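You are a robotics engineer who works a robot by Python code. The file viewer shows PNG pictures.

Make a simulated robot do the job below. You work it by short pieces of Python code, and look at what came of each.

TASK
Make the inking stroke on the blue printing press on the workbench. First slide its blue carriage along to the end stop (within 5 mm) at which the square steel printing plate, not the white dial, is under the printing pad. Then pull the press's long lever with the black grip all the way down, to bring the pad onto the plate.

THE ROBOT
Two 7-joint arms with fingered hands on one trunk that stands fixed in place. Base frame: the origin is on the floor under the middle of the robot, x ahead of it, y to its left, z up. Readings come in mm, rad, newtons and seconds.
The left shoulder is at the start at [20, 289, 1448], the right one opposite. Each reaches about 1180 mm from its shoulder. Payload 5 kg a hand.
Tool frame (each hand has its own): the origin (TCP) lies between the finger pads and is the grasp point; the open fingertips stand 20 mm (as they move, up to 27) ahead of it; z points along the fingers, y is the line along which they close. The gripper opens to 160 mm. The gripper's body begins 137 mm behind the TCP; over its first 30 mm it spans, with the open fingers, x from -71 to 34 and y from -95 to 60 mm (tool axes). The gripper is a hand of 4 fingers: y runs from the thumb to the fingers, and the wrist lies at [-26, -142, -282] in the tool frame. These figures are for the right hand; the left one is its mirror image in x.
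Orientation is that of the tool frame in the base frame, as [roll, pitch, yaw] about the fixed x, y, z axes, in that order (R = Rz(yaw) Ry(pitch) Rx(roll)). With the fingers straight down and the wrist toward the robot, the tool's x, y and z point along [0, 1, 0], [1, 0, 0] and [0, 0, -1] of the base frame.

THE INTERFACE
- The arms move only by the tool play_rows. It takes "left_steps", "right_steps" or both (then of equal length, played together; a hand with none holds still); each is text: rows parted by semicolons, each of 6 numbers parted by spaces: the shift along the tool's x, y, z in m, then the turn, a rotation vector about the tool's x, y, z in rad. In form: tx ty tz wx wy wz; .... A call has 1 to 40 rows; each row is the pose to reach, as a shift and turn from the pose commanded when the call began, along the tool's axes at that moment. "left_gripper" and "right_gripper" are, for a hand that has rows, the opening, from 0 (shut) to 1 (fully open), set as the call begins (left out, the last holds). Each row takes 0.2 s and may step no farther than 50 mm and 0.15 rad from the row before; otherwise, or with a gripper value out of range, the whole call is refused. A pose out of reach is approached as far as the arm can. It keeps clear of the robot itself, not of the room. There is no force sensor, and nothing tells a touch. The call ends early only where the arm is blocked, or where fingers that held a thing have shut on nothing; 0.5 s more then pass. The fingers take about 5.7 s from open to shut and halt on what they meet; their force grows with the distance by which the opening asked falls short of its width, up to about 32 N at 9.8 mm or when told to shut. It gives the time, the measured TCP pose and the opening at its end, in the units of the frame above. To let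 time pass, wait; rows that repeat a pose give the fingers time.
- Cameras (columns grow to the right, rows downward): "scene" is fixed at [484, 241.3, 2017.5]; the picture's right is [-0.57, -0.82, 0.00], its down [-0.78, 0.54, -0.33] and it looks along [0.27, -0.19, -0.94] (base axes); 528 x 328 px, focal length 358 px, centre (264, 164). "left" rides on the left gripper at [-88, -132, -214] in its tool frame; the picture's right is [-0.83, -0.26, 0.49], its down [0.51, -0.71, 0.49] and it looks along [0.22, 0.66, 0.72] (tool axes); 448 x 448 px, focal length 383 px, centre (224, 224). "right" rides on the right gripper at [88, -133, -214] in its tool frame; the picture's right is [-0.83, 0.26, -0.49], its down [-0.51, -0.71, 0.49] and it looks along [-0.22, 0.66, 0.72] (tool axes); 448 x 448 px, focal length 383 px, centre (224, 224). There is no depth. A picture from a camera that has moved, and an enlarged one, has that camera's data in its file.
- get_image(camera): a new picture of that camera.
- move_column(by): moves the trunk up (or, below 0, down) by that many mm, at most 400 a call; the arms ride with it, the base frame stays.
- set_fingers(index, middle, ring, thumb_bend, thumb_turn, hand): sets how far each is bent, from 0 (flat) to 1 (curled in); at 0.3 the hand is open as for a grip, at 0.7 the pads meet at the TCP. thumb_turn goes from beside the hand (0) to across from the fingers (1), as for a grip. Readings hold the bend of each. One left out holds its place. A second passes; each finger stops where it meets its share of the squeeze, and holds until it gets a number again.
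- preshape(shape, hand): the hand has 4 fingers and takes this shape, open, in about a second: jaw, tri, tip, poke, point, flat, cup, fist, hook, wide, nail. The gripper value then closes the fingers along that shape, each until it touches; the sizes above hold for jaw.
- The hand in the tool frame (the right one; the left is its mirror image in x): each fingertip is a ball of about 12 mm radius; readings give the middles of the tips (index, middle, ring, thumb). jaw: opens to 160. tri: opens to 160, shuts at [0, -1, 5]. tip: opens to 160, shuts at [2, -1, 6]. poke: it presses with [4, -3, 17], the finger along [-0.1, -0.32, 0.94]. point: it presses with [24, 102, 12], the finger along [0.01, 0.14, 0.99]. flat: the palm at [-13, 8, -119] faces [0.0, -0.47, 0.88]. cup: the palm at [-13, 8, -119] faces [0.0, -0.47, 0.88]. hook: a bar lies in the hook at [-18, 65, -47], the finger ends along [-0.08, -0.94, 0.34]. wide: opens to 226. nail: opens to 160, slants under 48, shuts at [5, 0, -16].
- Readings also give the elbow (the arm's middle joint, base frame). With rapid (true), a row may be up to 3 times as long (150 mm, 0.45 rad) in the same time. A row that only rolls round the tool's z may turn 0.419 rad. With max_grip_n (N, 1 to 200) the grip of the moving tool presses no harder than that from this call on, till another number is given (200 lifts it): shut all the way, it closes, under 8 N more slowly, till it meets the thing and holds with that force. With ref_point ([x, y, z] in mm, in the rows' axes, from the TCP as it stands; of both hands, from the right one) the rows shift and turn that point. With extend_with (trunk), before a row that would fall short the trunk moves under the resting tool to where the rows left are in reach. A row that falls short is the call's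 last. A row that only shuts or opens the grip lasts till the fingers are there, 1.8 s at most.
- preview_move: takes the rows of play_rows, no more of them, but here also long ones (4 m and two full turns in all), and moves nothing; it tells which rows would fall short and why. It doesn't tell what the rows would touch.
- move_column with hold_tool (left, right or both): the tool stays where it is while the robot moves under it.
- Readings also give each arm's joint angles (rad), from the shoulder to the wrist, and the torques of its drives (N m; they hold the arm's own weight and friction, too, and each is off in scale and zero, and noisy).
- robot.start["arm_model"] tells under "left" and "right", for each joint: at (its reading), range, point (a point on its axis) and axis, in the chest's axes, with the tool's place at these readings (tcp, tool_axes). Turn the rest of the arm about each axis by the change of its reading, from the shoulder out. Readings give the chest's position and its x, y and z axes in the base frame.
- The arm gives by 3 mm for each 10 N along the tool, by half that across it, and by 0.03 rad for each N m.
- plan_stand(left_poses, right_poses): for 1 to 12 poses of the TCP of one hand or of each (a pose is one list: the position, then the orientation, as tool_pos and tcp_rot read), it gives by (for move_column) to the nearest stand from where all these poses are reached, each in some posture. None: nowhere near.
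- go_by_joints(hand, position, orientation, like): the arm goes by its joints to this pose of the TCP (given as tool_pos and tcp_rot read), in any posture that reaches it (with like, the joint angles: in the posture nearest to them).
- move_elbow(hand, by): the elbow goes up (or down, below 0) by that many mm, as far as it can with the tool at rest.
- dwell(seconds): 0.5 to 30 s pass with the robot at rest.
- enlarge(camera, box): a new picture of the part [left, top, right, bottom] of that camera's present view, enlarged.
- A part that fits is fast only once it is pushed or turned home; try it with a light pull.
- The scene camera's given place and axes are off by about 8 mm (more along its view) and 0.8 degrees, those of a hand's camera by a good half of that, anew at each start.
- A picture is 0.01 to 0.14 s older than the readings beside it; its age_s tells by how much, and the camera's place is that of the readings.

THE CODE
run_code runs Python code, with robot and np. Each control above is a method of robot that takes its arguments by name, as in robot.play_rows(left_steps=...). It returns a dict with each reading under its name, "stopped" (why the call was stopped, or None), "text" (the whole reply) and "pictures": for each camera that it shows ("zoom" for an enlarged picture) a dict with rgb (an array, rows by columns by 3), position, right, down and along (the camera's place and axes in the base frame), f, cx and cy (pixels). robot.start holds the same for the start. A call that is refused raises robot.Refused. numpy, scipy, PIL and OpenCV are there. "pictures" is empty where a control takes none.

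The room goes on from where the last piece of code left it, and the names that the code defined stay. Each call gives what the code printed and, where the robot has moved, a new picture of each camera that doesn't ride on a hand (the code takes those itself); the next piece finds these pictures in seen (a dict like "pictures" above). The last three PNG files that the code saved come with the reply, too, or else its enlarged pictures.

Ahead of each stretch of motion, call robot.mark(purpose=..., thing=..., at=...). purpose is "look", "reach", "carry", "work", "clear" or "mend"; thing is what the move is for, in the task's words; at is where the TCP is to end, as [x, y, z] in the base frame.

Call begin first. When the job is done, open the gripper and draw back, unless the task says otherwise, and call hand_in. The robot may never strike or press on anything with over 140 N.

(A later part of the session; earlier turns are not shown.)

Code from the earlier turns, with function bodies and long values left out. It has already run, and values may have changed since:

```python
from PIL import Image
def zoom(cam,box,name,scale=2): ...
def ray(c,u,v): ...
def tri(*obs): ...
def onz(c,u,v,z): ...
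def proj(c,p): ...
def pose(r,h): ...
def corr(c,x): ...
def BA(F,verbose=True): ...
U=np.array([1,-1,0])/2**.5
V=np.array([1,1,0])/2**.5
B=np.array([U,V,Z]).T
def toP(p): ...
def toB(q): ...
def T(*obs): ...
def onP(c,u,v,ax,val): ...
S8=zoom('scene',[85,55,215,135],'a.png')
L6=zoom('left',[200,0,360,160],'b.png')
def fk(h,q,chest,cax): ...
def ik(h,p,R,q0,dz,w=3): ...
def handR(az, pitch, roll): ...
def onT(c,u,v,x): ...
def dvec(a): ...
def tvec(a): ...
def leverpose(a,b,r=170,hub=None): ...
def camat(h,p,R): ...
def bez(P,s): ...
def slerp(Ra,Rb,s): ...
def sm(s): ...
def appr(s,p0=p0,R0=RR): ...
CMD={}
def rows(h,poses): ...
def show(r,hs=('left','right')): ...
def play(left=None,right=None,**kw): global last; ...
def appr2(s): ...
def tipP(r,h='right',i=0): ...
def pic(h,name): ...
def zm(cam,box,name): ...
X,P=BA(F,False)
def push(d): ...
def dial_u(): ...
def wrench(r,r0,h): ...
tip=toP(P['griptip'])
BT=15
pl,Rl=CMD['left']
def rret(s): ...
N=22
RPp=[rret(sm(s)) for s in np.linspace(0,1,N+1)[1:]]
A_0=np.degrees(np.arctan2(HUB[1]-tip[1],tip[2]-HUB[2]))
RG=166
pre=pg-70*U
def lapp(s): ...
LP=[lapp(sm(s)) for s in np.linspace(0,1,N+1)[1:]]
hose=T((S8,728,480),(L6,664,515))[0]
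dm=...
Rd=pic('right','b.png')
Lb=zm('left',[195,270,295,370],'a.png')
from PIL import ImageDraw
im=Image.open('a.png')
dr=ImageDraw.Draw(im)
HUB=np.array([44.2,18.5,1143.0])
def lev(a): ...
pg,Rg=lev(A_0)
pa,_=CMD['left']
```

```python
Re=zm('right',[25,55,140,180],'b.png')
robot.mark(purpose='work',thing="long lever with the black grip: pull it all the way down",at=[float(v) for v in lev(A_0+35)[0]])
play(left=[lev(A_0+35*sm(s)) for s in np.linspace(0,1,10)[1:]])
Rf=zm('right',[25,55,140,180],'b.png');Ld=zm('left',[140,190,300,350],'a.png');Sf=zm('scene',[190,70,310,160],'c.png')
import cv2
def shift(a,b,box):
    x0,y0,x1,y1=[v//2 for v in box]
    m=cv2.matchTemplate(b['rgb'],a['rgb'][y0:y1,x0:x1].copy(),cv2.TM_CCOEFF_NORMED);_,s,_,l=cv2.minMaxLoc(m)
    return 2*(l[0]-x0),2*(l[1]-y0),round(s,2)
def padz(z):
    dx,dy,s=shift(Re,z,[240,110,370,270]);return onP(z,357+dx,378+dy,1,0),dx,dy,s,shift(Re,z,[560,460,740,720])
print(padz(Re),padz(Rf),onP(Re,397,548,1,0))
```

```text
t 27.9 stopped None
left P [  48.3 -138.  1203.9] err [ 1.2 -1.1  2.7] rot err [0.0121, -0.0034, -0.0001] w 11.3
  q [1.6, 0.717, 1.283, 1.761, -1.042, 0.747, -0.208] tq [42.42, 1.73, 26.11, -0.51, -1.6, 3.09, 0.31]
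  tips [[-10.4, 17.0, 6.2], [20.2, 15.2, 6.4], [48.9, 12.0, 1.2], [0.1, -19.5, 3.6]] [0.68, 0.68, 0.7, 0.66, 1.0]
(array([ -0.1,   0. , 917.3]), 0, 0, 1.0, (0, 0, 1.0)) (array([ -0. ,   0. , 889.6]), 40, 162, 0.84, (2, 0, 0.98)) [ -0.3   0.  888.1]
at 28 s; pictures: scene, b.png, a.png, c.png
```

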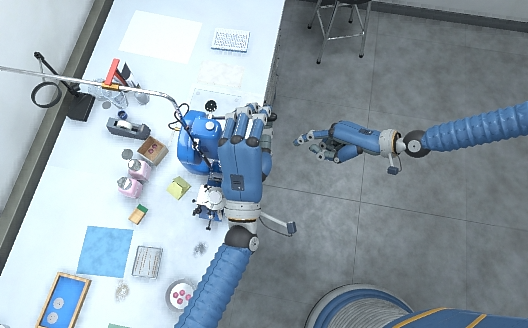

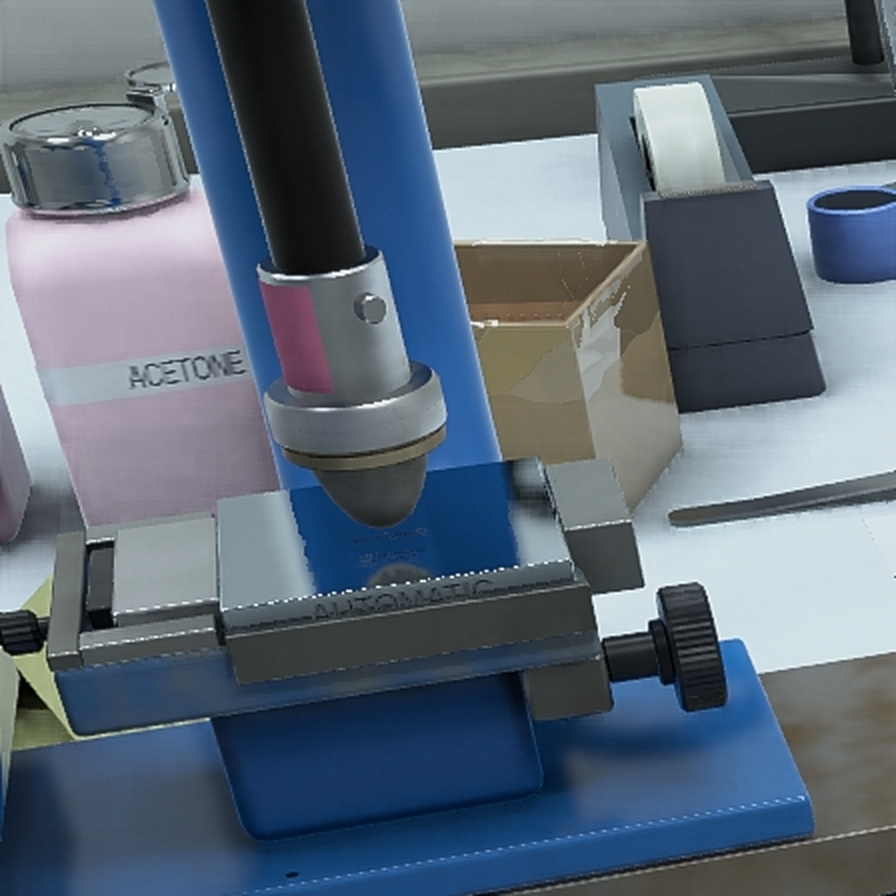

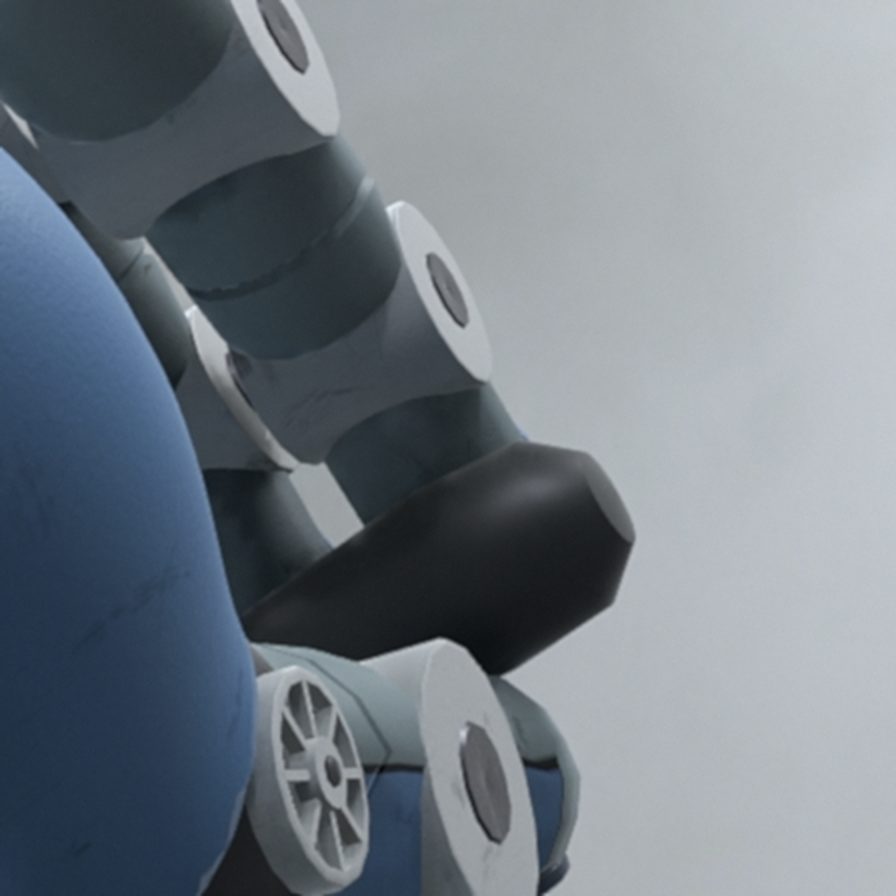

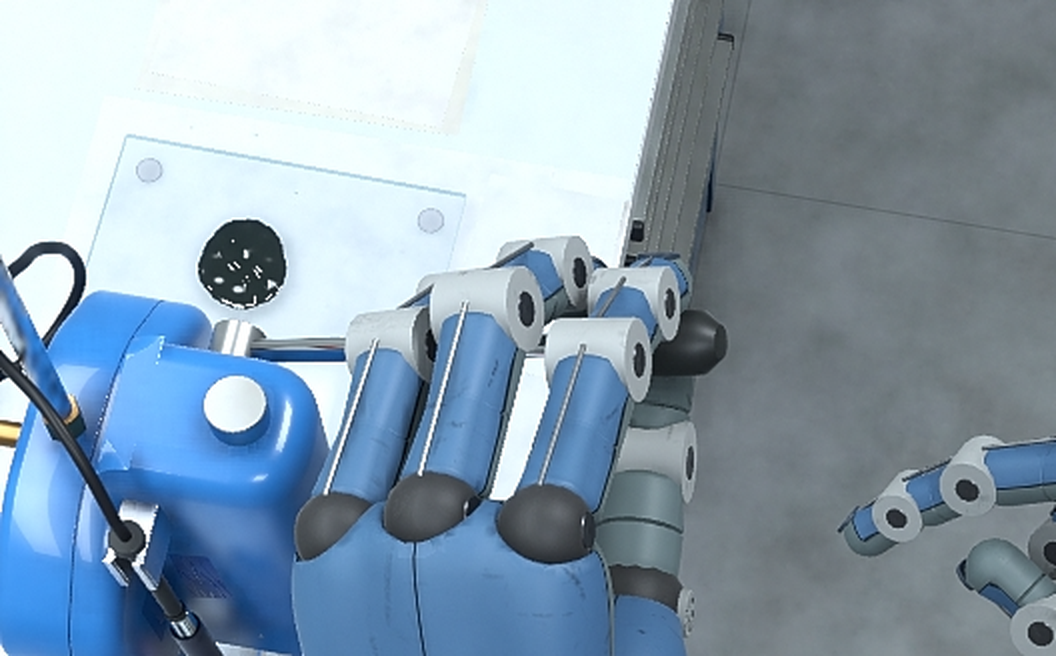

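```python
robot.mark(purpose='work',thing="long lever with the black grip: pull it all the way down",at=[float(v) for v in lev(A_0+42)[0]])
play(left=[lev(A_0+a) for a in [36.5,38.5,40,41.2,42]])
Rg1=zm('right',[25,55,140,180],'b.png');Ld=zm('left',[140,190,300,350],'a.png');zm('right',[45,95,115,165],'c.png')
print(padz(Rg1),shift(Rf,Rg1,[270,280,410,430]),shift(Rf,Rg1,[560,460,740,720]))
```

```text
t 29.7 stopped None
left P [  47.4 -142.8 1186.1] err [0.3 0.1 4.2] rot err [0.0109, -0.0045, -0.0003] w 11.3
  q [1.588, 0.71, 1.262, 1.747, -1.138, 0.761, -0.248] tq [42.28, 1.66, 25.86, 0.03, -1.35, 3.03, 0.29]
  tips [[-10.4, 17.0, 6.2], [20.2, 15.2, 6.4], [47.8, 12.4, 0.6], [0.1, -19.5, 3.6]] [0.68, 0.69, 0.7, 0.66, 1.0]
(array([ -0.2,   0. , 883.7]), 46, 194, 0.83, (0, 0, 0.99)) (6, 32, 0.94) (0, 0, 0.99)
at 30 s; pictures: scene, b.png, a.png, c.png
```

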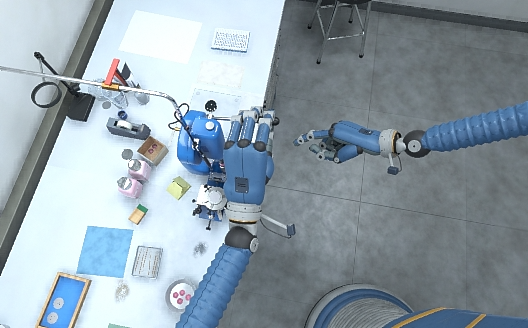

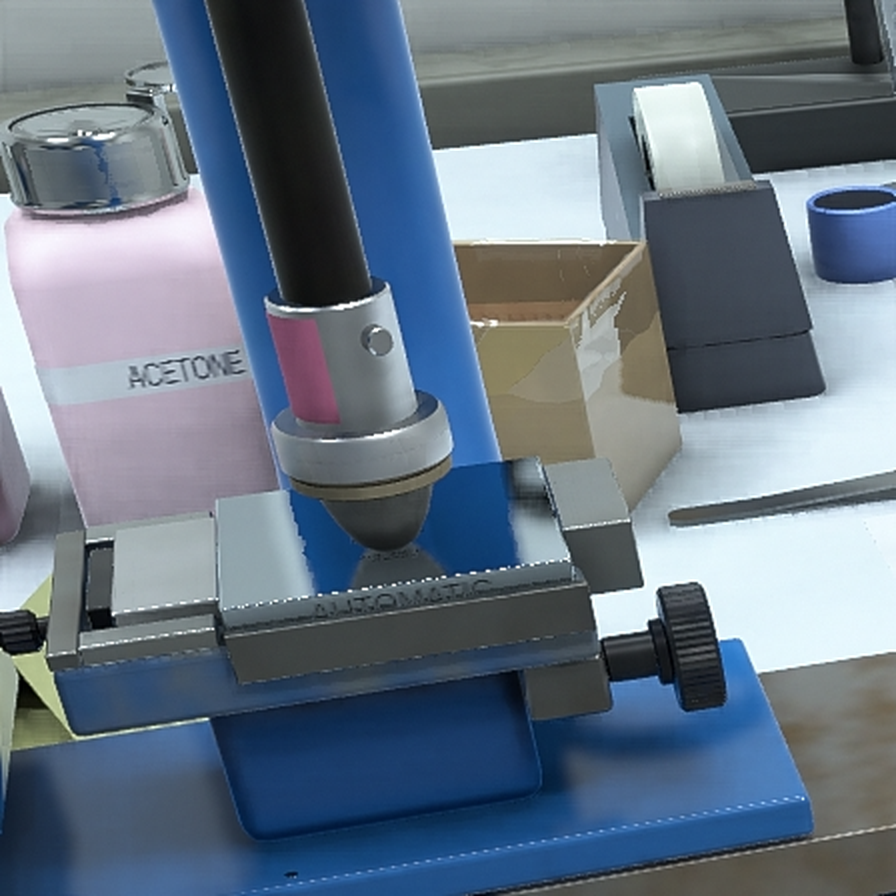

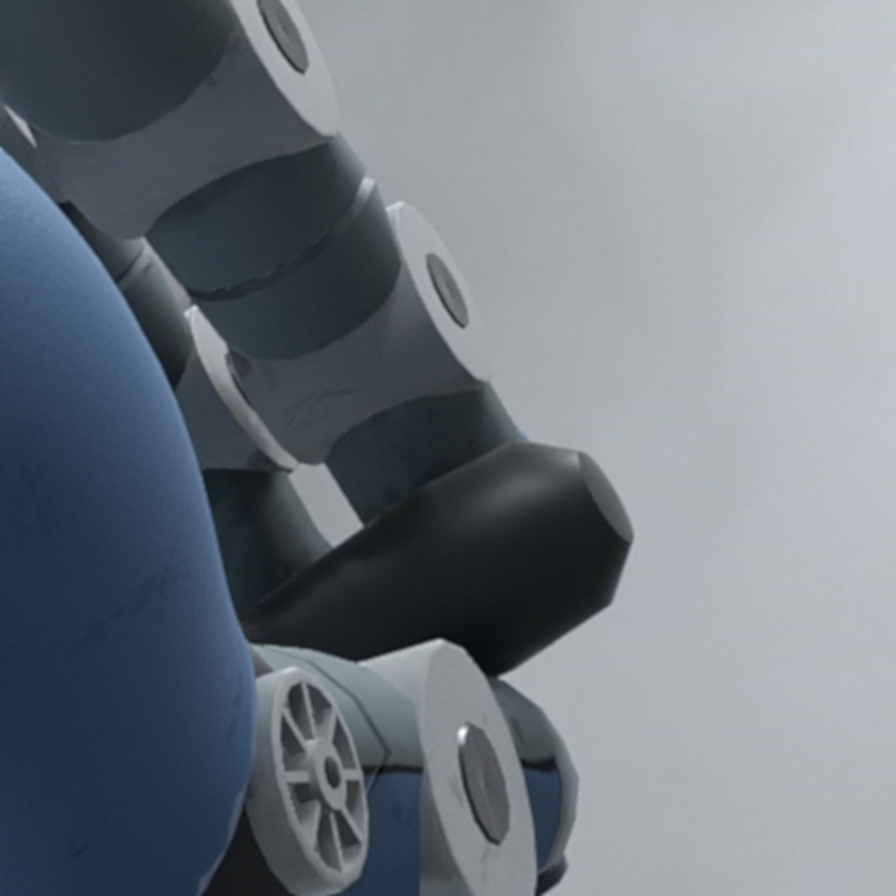

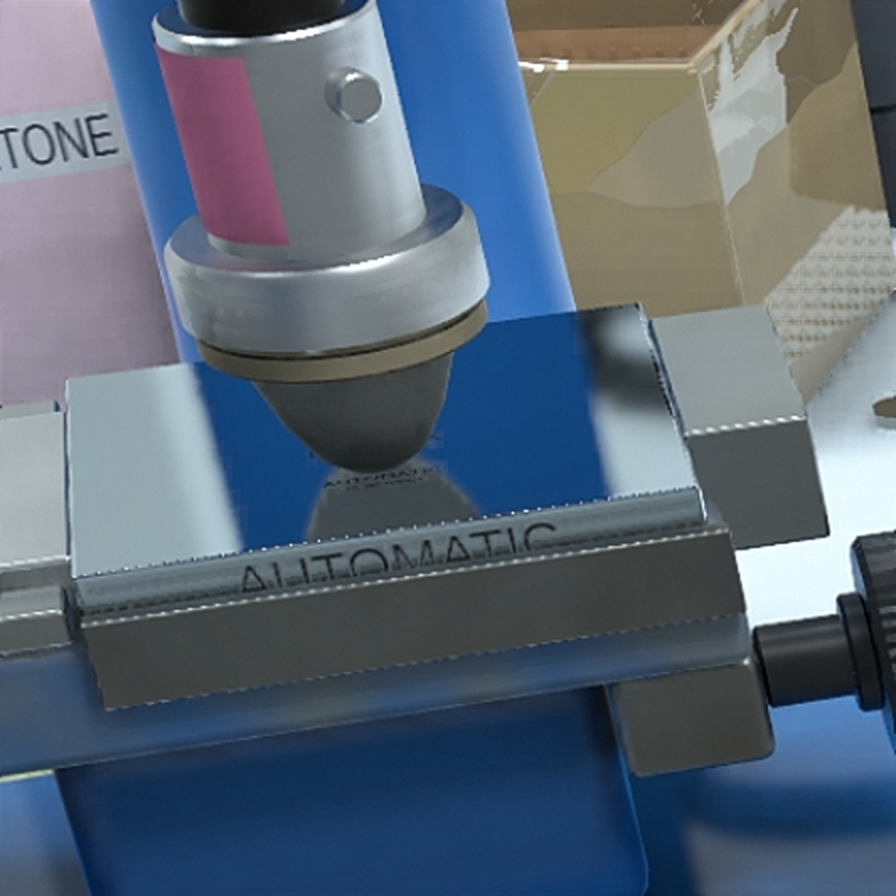

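```python
ang=42;prev=Rg1
def lag(): return -(B.T@(pose(last,'left')[0]-CMD['left'][0]))@tvec(A_0+ang)
l0=lag();print(l0)
for i in range(3):
    robot.mark(purpose='work',thing="long lever with the black grip: pull it all the way down",at=[float(v) for v in lev(A_0+ang+3)[0]])
    play(left=[lev(A_0+ang+a) for a in [1.5,3]]);ang+=3
    z=zm('right',[25,55,140,180],'b.png');pz=padz(z);dzp=padz(prev)[0][2]-pz[0][2];prev=z
    print(ang,'lag',lag(),pz,dzp)
    if lag()-l0>2 or dzp<1.2 or last['stopped']: break
Ld=zm('left',[140,190,300,350],'a.png');zm('right',[45,95,115,165],'c.png');
```

```text
4.150144127671698
t 30.4 stopped None
left P [  49.7 -144.9 1178.9] err [ 2.6 -0.2  5.5] rot err [0.0096, -0.0065, -0.0032] w 11.1
  q [1.587, 0.705, 1.248, 1.735, -1.185, 0.766, -0.251] tq [41.41, 0.38, 24.75, -0.03, -1.36, 3.06, 0.3]
  tips [[-10.4, 17.0, 6.2], [20.2, 15.2, 6.4], [47.8, 12.4, 0.6], [0.1, -19.5, 3.6]] [0.68, 0.69, 0.7, 0.66, 1.0]
45 lag 5.410426092479065 (array([ -0.5,   0. , 882. ]), 48, 204, 0.8, (0, 0, 0.99)) 1.6978439304463109
t 31.3 stopped None
left P [  48.  -146.5 1173.2] err [ 0.9 -0.4  8.4] rot err [0.0092, -0.0095, 0.0009] w 11.3
  q [1.585, 0.7, 1.234, 1.724, -1.22, 0.778, -0.272] tq [38.27, 0.39, 21.08, 1.19, -1.04, 1.51, 0.25]
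  tips [[-9.9, 17.7, 6.7], [20.2, 15.2, 6.4], [47.8, 12.4, 0.6], [-0.5, -17.7, 3.6]] [0.67, 0.68, 0.7, 0.66, 1.0]
48 lag 8.297760588252581 (array([ -0.1,   0. , 880.2]), 52, 214, 0.81, (0, 2, 0.98)) 1.8115566397697194
at 31 s; pictures: scene, b.png, a.png, c.png
```

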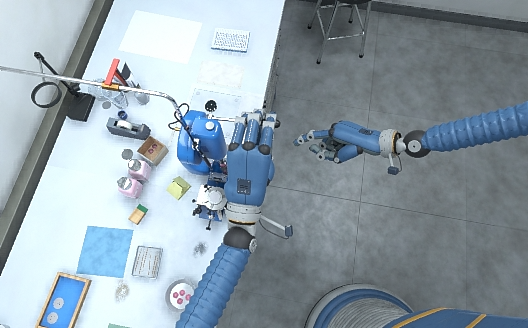

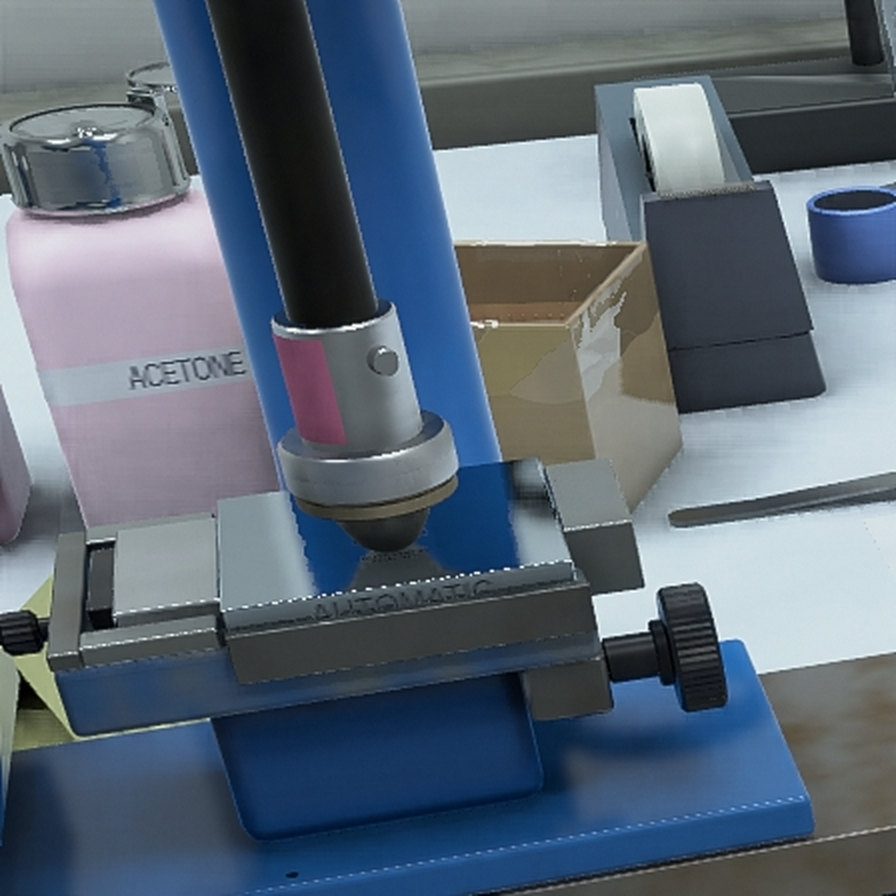

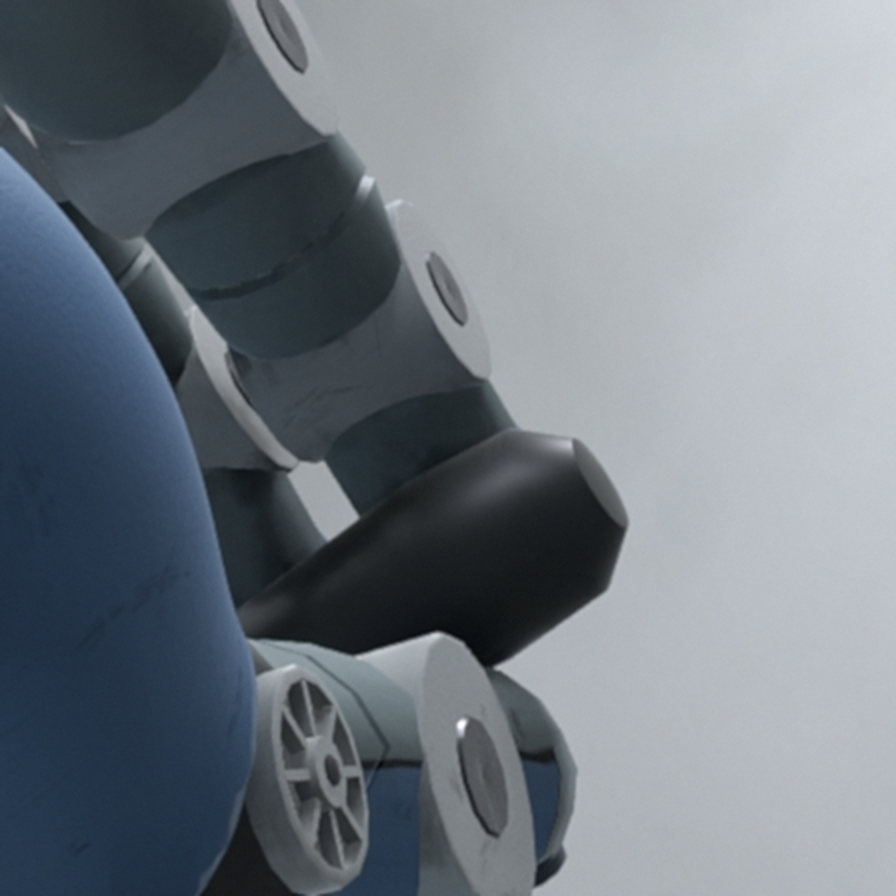

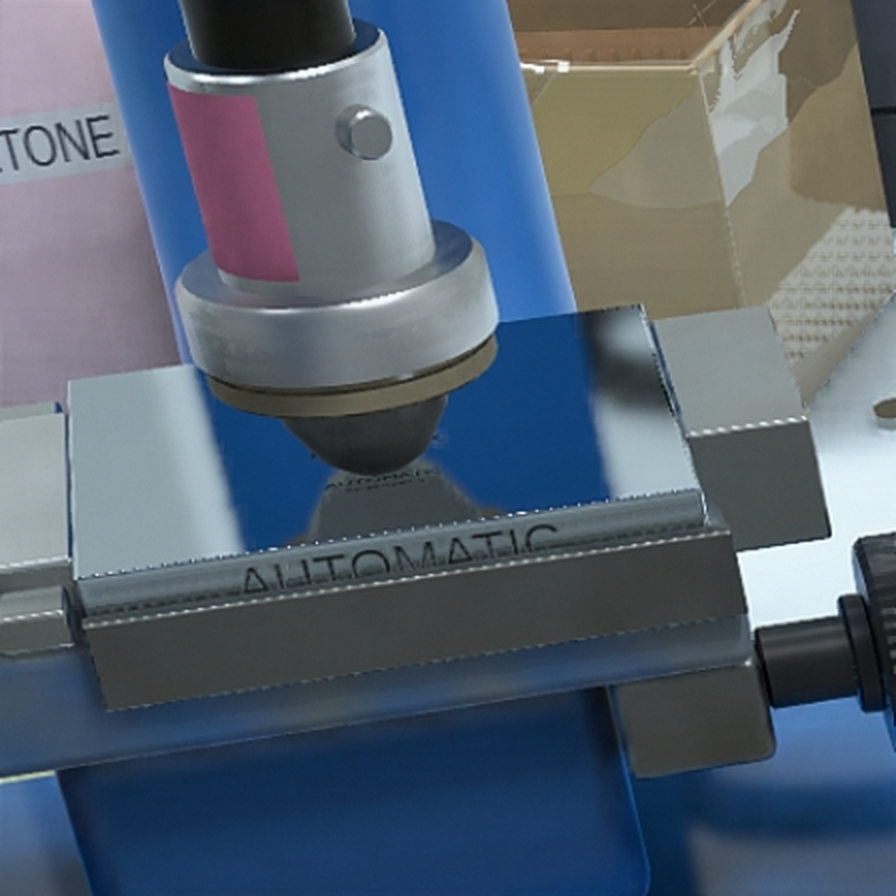

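```python
def subshift(a,b,box):
    x0,y0,x1,y1=box
    A=cv2.resize(a['rgb'],None,fx=4,fy=4,interpolation=cv2.INTER_CUBIC);Bb=cv2.resize(b['rgb'],None,fx=4,fy=4,interpolation=cv2.INTER_CUBIC)
    m=cv2.matchTemplate(Bb,A[2*y0:2*y1,2*x0:2*x1].copy(),cv2.TM_CCOEFF_NORMED);_,s,_,l=cv2.minMaxLoc(m)
    return np.array([l[0]/2-x0,l[1]/2-y0])
Z0=zm('right',[45,95,115,165],'c.png')
def ram(z): return (subshift(Z0,z,[190,70,420,330])-subshift(Z0,z,[640,400,860,780]))[1]/9.0
robot.mark(purpose='work',thing="long lever with the black grip: pull it against its stop",at=[float(v) for v in lev(A_0+ang+2)[0]])
play(left=[lev(A_0+ang+a) for a in [1,2]]);ang+=2
Z1=zm('right',[45,95,115,165],'c.png');print(ang,lag(),'ram moved mm',ram(Z1))
Ld=zm('left',[140,190,300,350],'a.png')
```

```text
t 32.3 stopped None
left P [  47.3 -145.9 1170.3] err [ 0.2  0.8 11.3] rot err [0.0113, -0.0155, 0.0041] w 11.2
  q [1.587, 0.698, 1.227, 1.717, -1.244, 0.784, -0.283] tq [33.48, 0.5, 17.25, 1.89, -1.23, 0.35, 0.17]
  tips [[-10.3, 20.0, 7.1], [20.8, 16.3, 5.3], [49.5, 11.8, 0.1], [-1.3, -17.0, 3.0]] [0.66, 0.68, 0.7, 0.67, 1.0]
50 11.311803735012568 ram moved mm 0.0
at 32 s; pictures: scene, c.png, a.png
```

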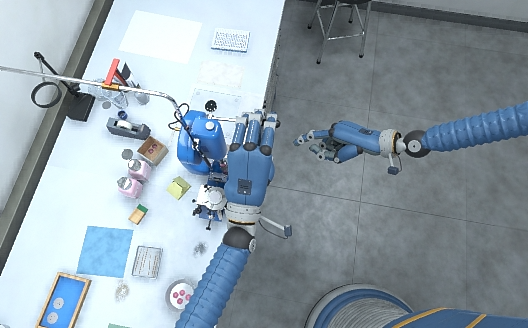

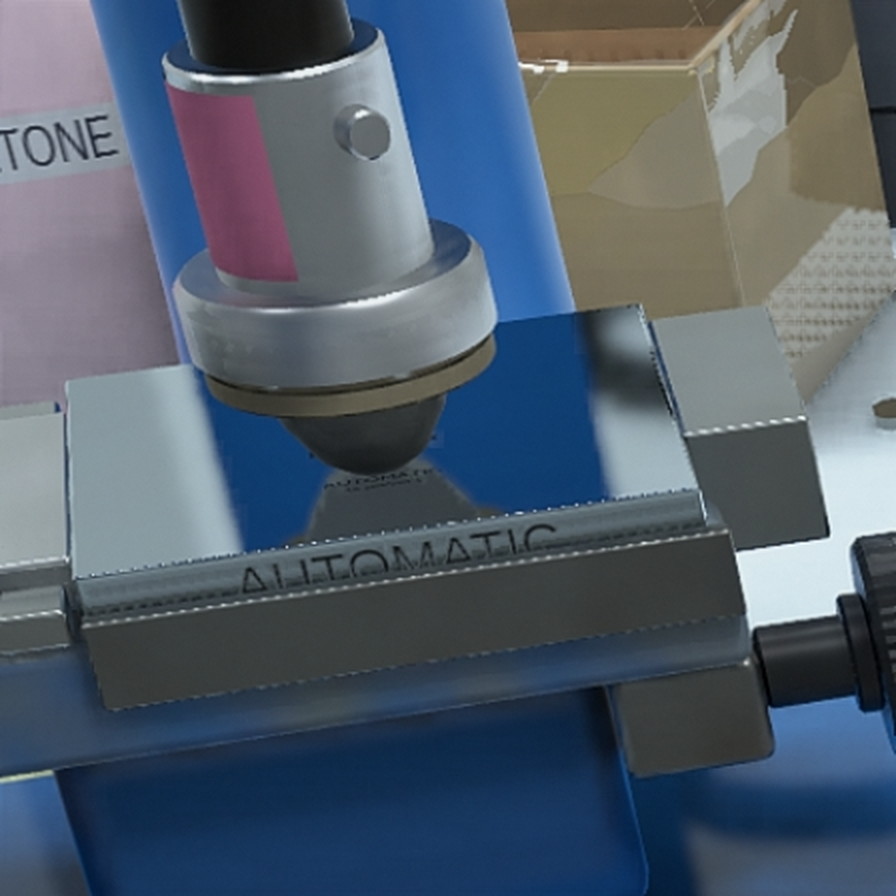

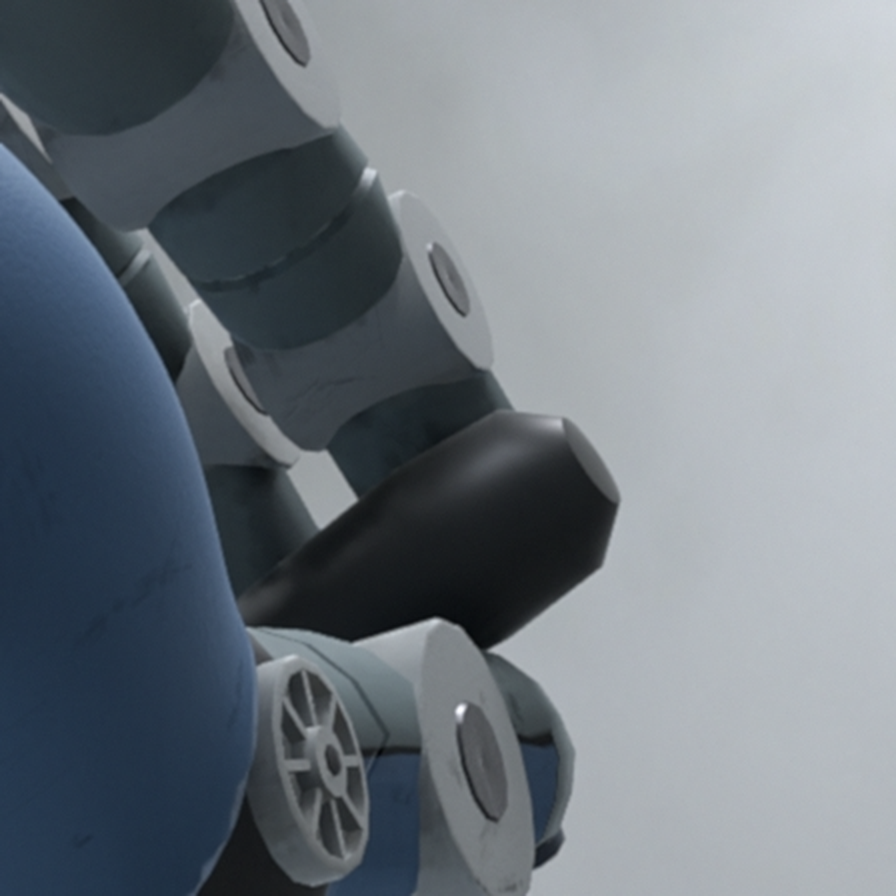

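```python
robot.mark(purpose='clear',thing="long lever with the black grip",at=[float(v) for v in lev(A_0+47.5)[0]])
play(left=[lev(A_0+a) for a in [49.8,49.5,49,48.5,48,47.7,47.5]],left_gripper=0.38);ang=47.5
Z2=zm('right',[45,95,115,165],'c.png');print(ang,lag(),'ram moved mm',ram(Z2))
z=zm('right',[25,55,140,180],'b.png');print(padz(z))
Ld=zm('left',[140,190,300,350],'a.png')
```

```text
t 34.2 stopped None
left P [  46.7 -147.7 1169.5] err [-0.4 -1.9  3.3] rot err [0.0069, 0.0034, 0.0041] w 62.0
  q [1.59, 0.703, 1.229, 1.737, -1.196, 0.771, -0.281] tq [44.31, 1.22, 27.15, -1.67, -1.41, 3.98, 0.13]
  tips [[-10.9, 45.1, 7.7], [18.7, 42.9, 5.5], [47.9, 43.4, 0.4], [0.6, -43.4, 5.1]] [0.53, 0.55, 0.55, 0.55, 1.0]
47.5 2.99052306995993 ram moved mm -7.777777777777778
(array([ -0.3,   0. , 887.3]), 42, 176, 0.83, (0, 2, 0.99))
at 34 s; pictures: scene, c.png, b.png, a.png
```

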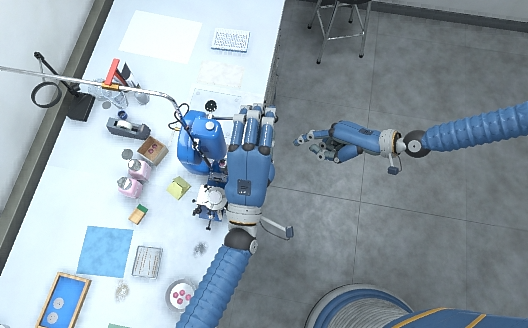

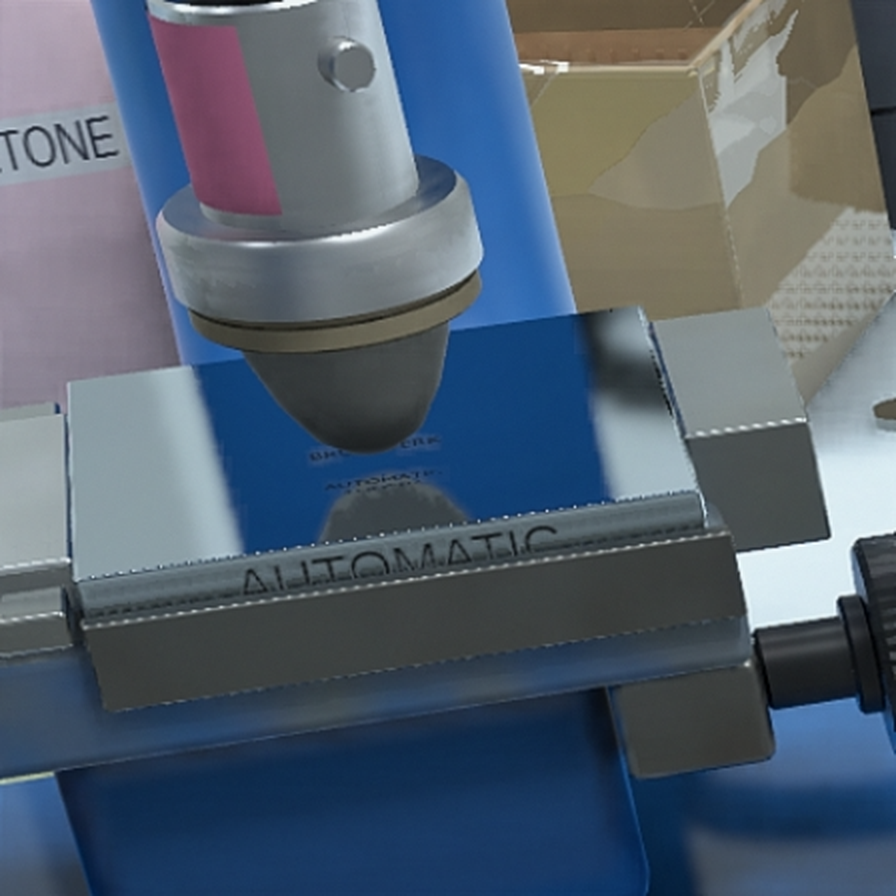

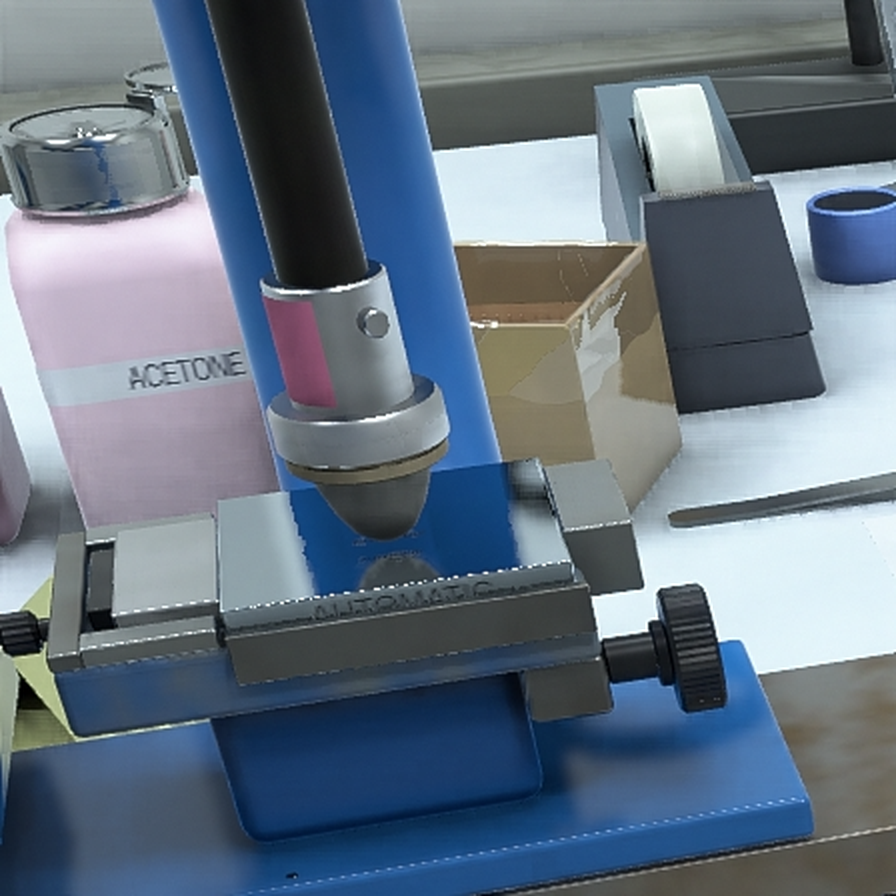

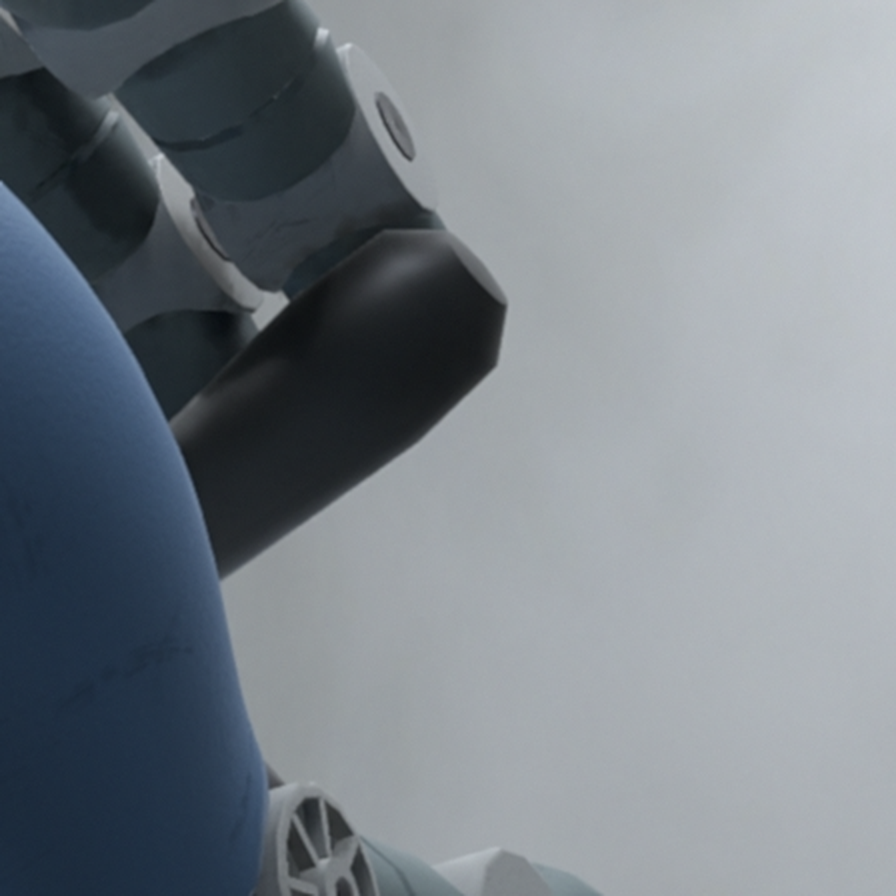

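```python
robot.mark(purpose='clear',thing="long lever with the black grip: let it rise gently to its rest",at=[float(v) for v in lev(A_0+1)[0]])
play(left=[lev(A_0+47.5-46.5*sm(s)) for s in np.linspace(0,1,13)[1:]])
z=zm('right',[25,55,140,180],'b.png');print(padz(z))
Ld=zm('left',[140,190,300,350],'a.png');Se=zm('scene',[170,60,280,150],'c.png')
```

```text
t 37.2 stopped None
left P [  46.   -80.  1278.5] err [-1.1 -2.2  0.3] rot err [-0.0005, 0.0043, -0.0014] w 60.2
  q [1.676, 0.754, 1.381, 1.759, -0.541, 0.63, -0.016] tq [47.81, 1.04, 30.41, -3.52, -3.07, 2.9, -0.14]
  tips [[-10.8, 42.4, 6.3], [18.9, 42.2, 5.2], [47.9, 43.4, 0.4], [0.6, -43.4, 5.1]] [0.55, 0.55, 0.55, 0.55, 1.0]
(array([ -0.1,   0. , 917.2]), 0, 0, 0.99, (0, 0, 1.0))
at 37 s; pictures: scene, b.png, a.png, c.png
```

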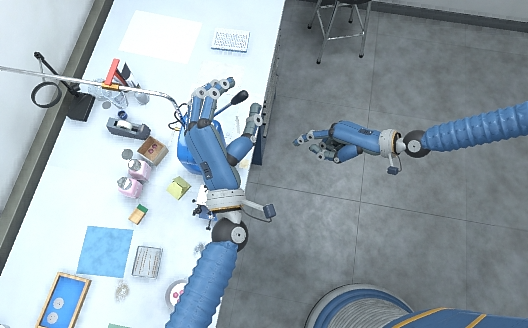

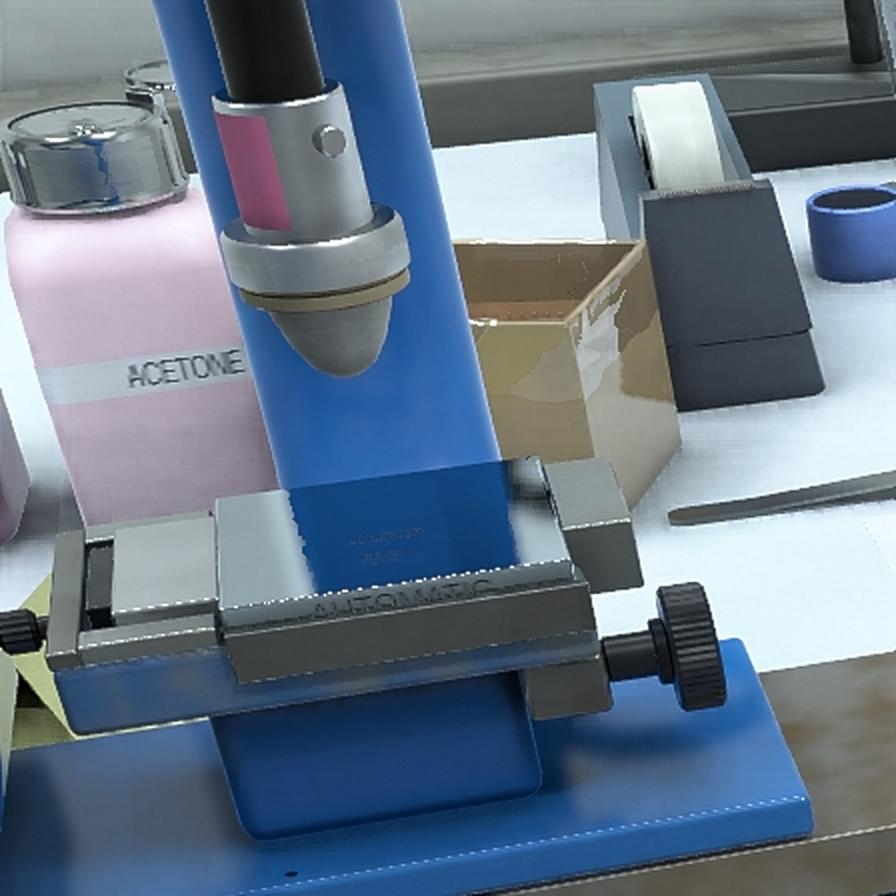

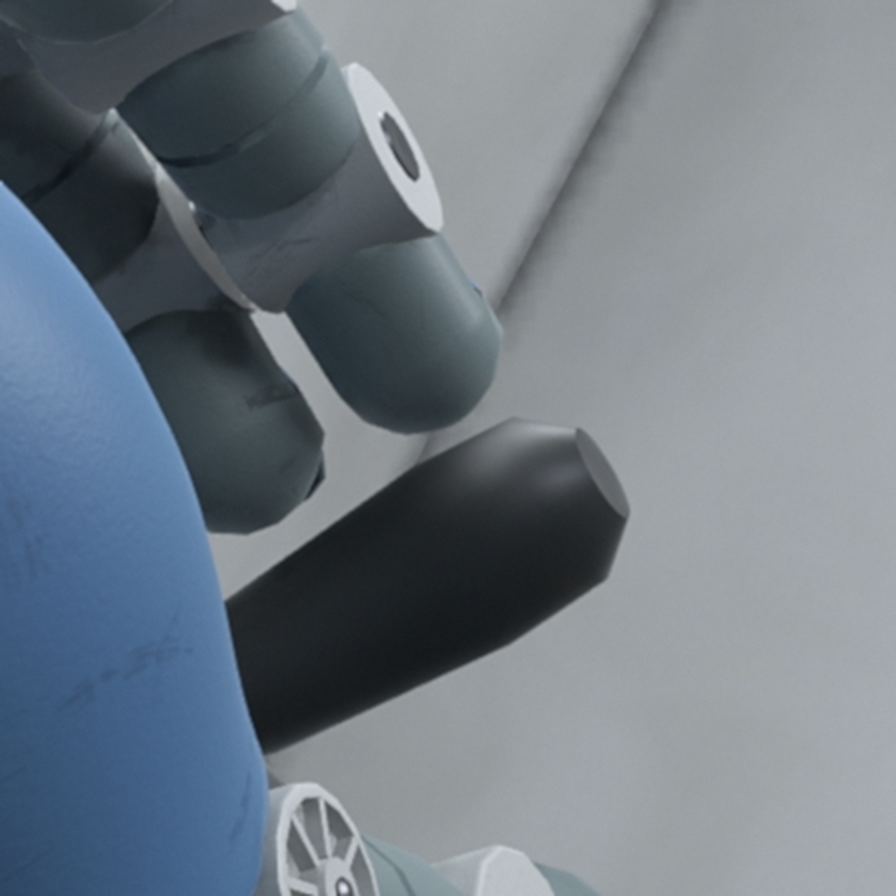

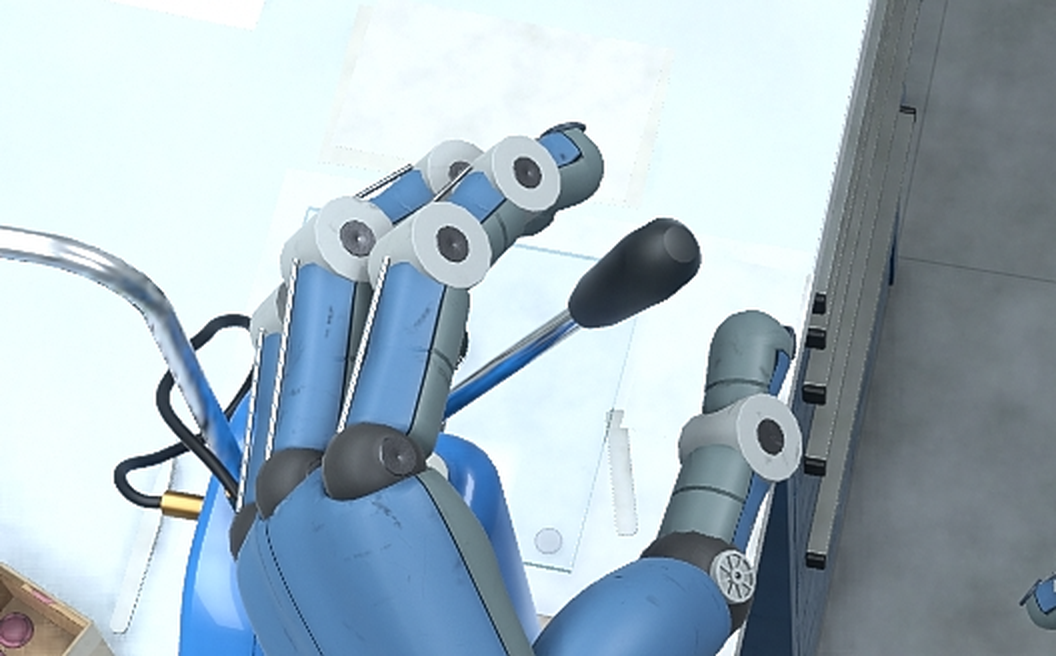

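```python
pa,Ra=CMD['left']
LP=[(bez([pa,pa+B@[-80,0,0],pa+B@[-130,-40,10],pa+B@[-170,-130,15]],sm(s)),Ra) for s in np.linspace(0,1,13)[1:]]
pv=robot.preview_move(left_steps=rows('left',LP))['text'];print(pv);assert 'every row' in pv
robot.mark(purpose='clear',thing="printing press",at=[float(v) for v in LP[-1][0]])
play(left=LP,left_gripper=1.0)
print(dial_u())
zm('scene',[60,40,290,260],'a.png');pic('right','b.png');
```

```text
every row is in reach
left fingertips at the last pose, as now bent (base frame): [[693.0, 87.0, 1325.0], [705.0, 99.0, 1301.0], [716.0, 116.0, 1279.0], [633.0, 60.0, 1269.0]]
t 40.1 stopped None
left P [-123.1 -210.7 1295.7] err [-0.2 -2.8  2.5] rot err [0.0015, 0.0008, 0.0005] w 150.7
  q [1.772, 1.047, 1.321, 2.37, -0.375, 0.906, -0.239] tq [33.15, -1.04, 26.0, -2.79, -4.68, 1.71, -0.19]
  tips [[-10.1, 92.0, 6.1], [18.8, 92.1, 6.9], [48.4, 93.1, 1.2], [0.2, -93.4, 2.2]] [0.3, 0.3, 0.3, 0.33, 0.98]
([-115.54, 0.11, 904.6], (487, 366))
at 41 s; pictures: scene, d.png, a.png, b.png
```

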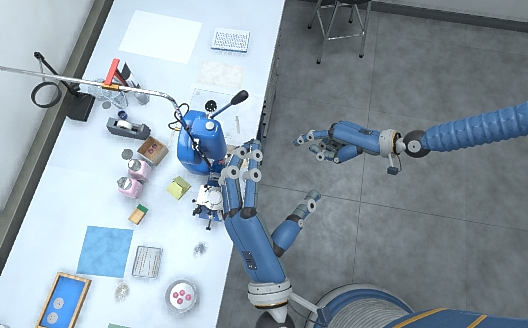

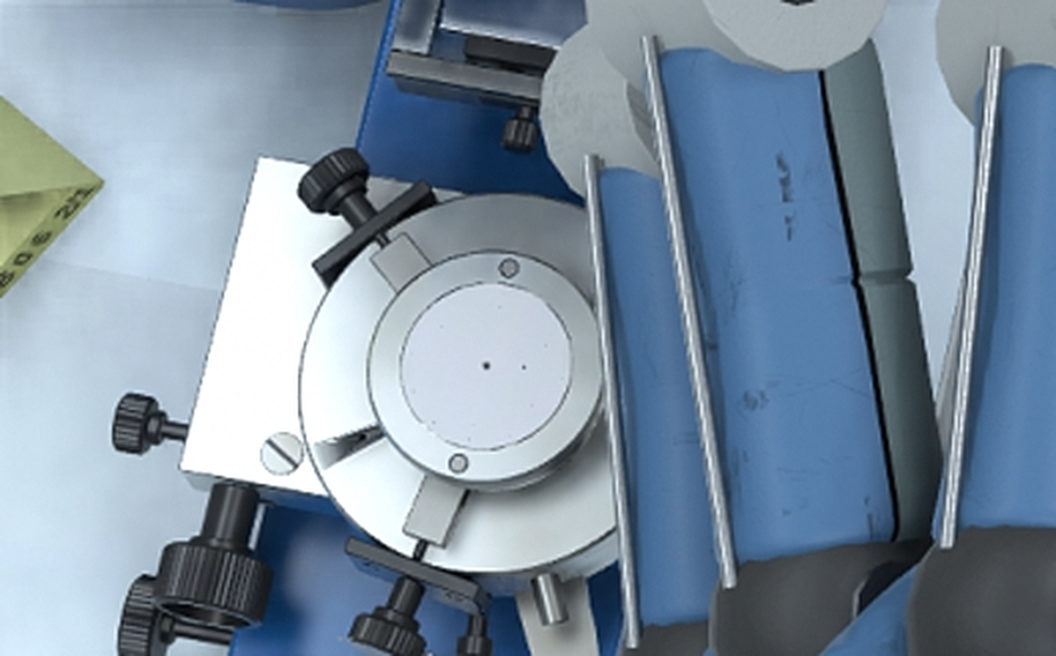

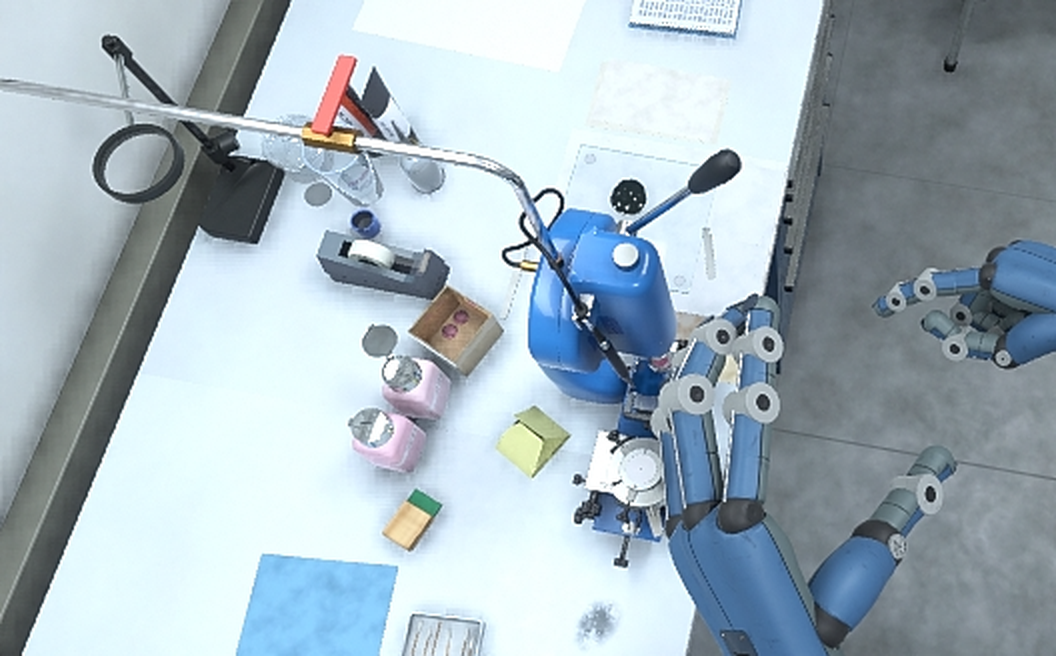

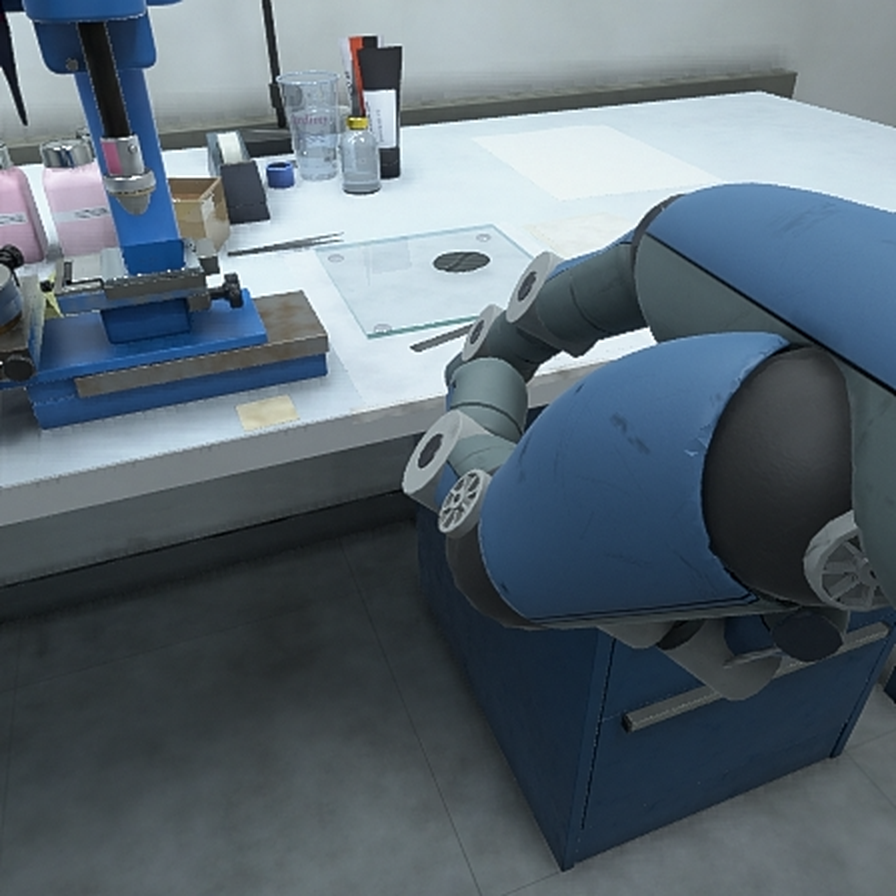

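Request:
hand_in()

```text
Handed in.
```

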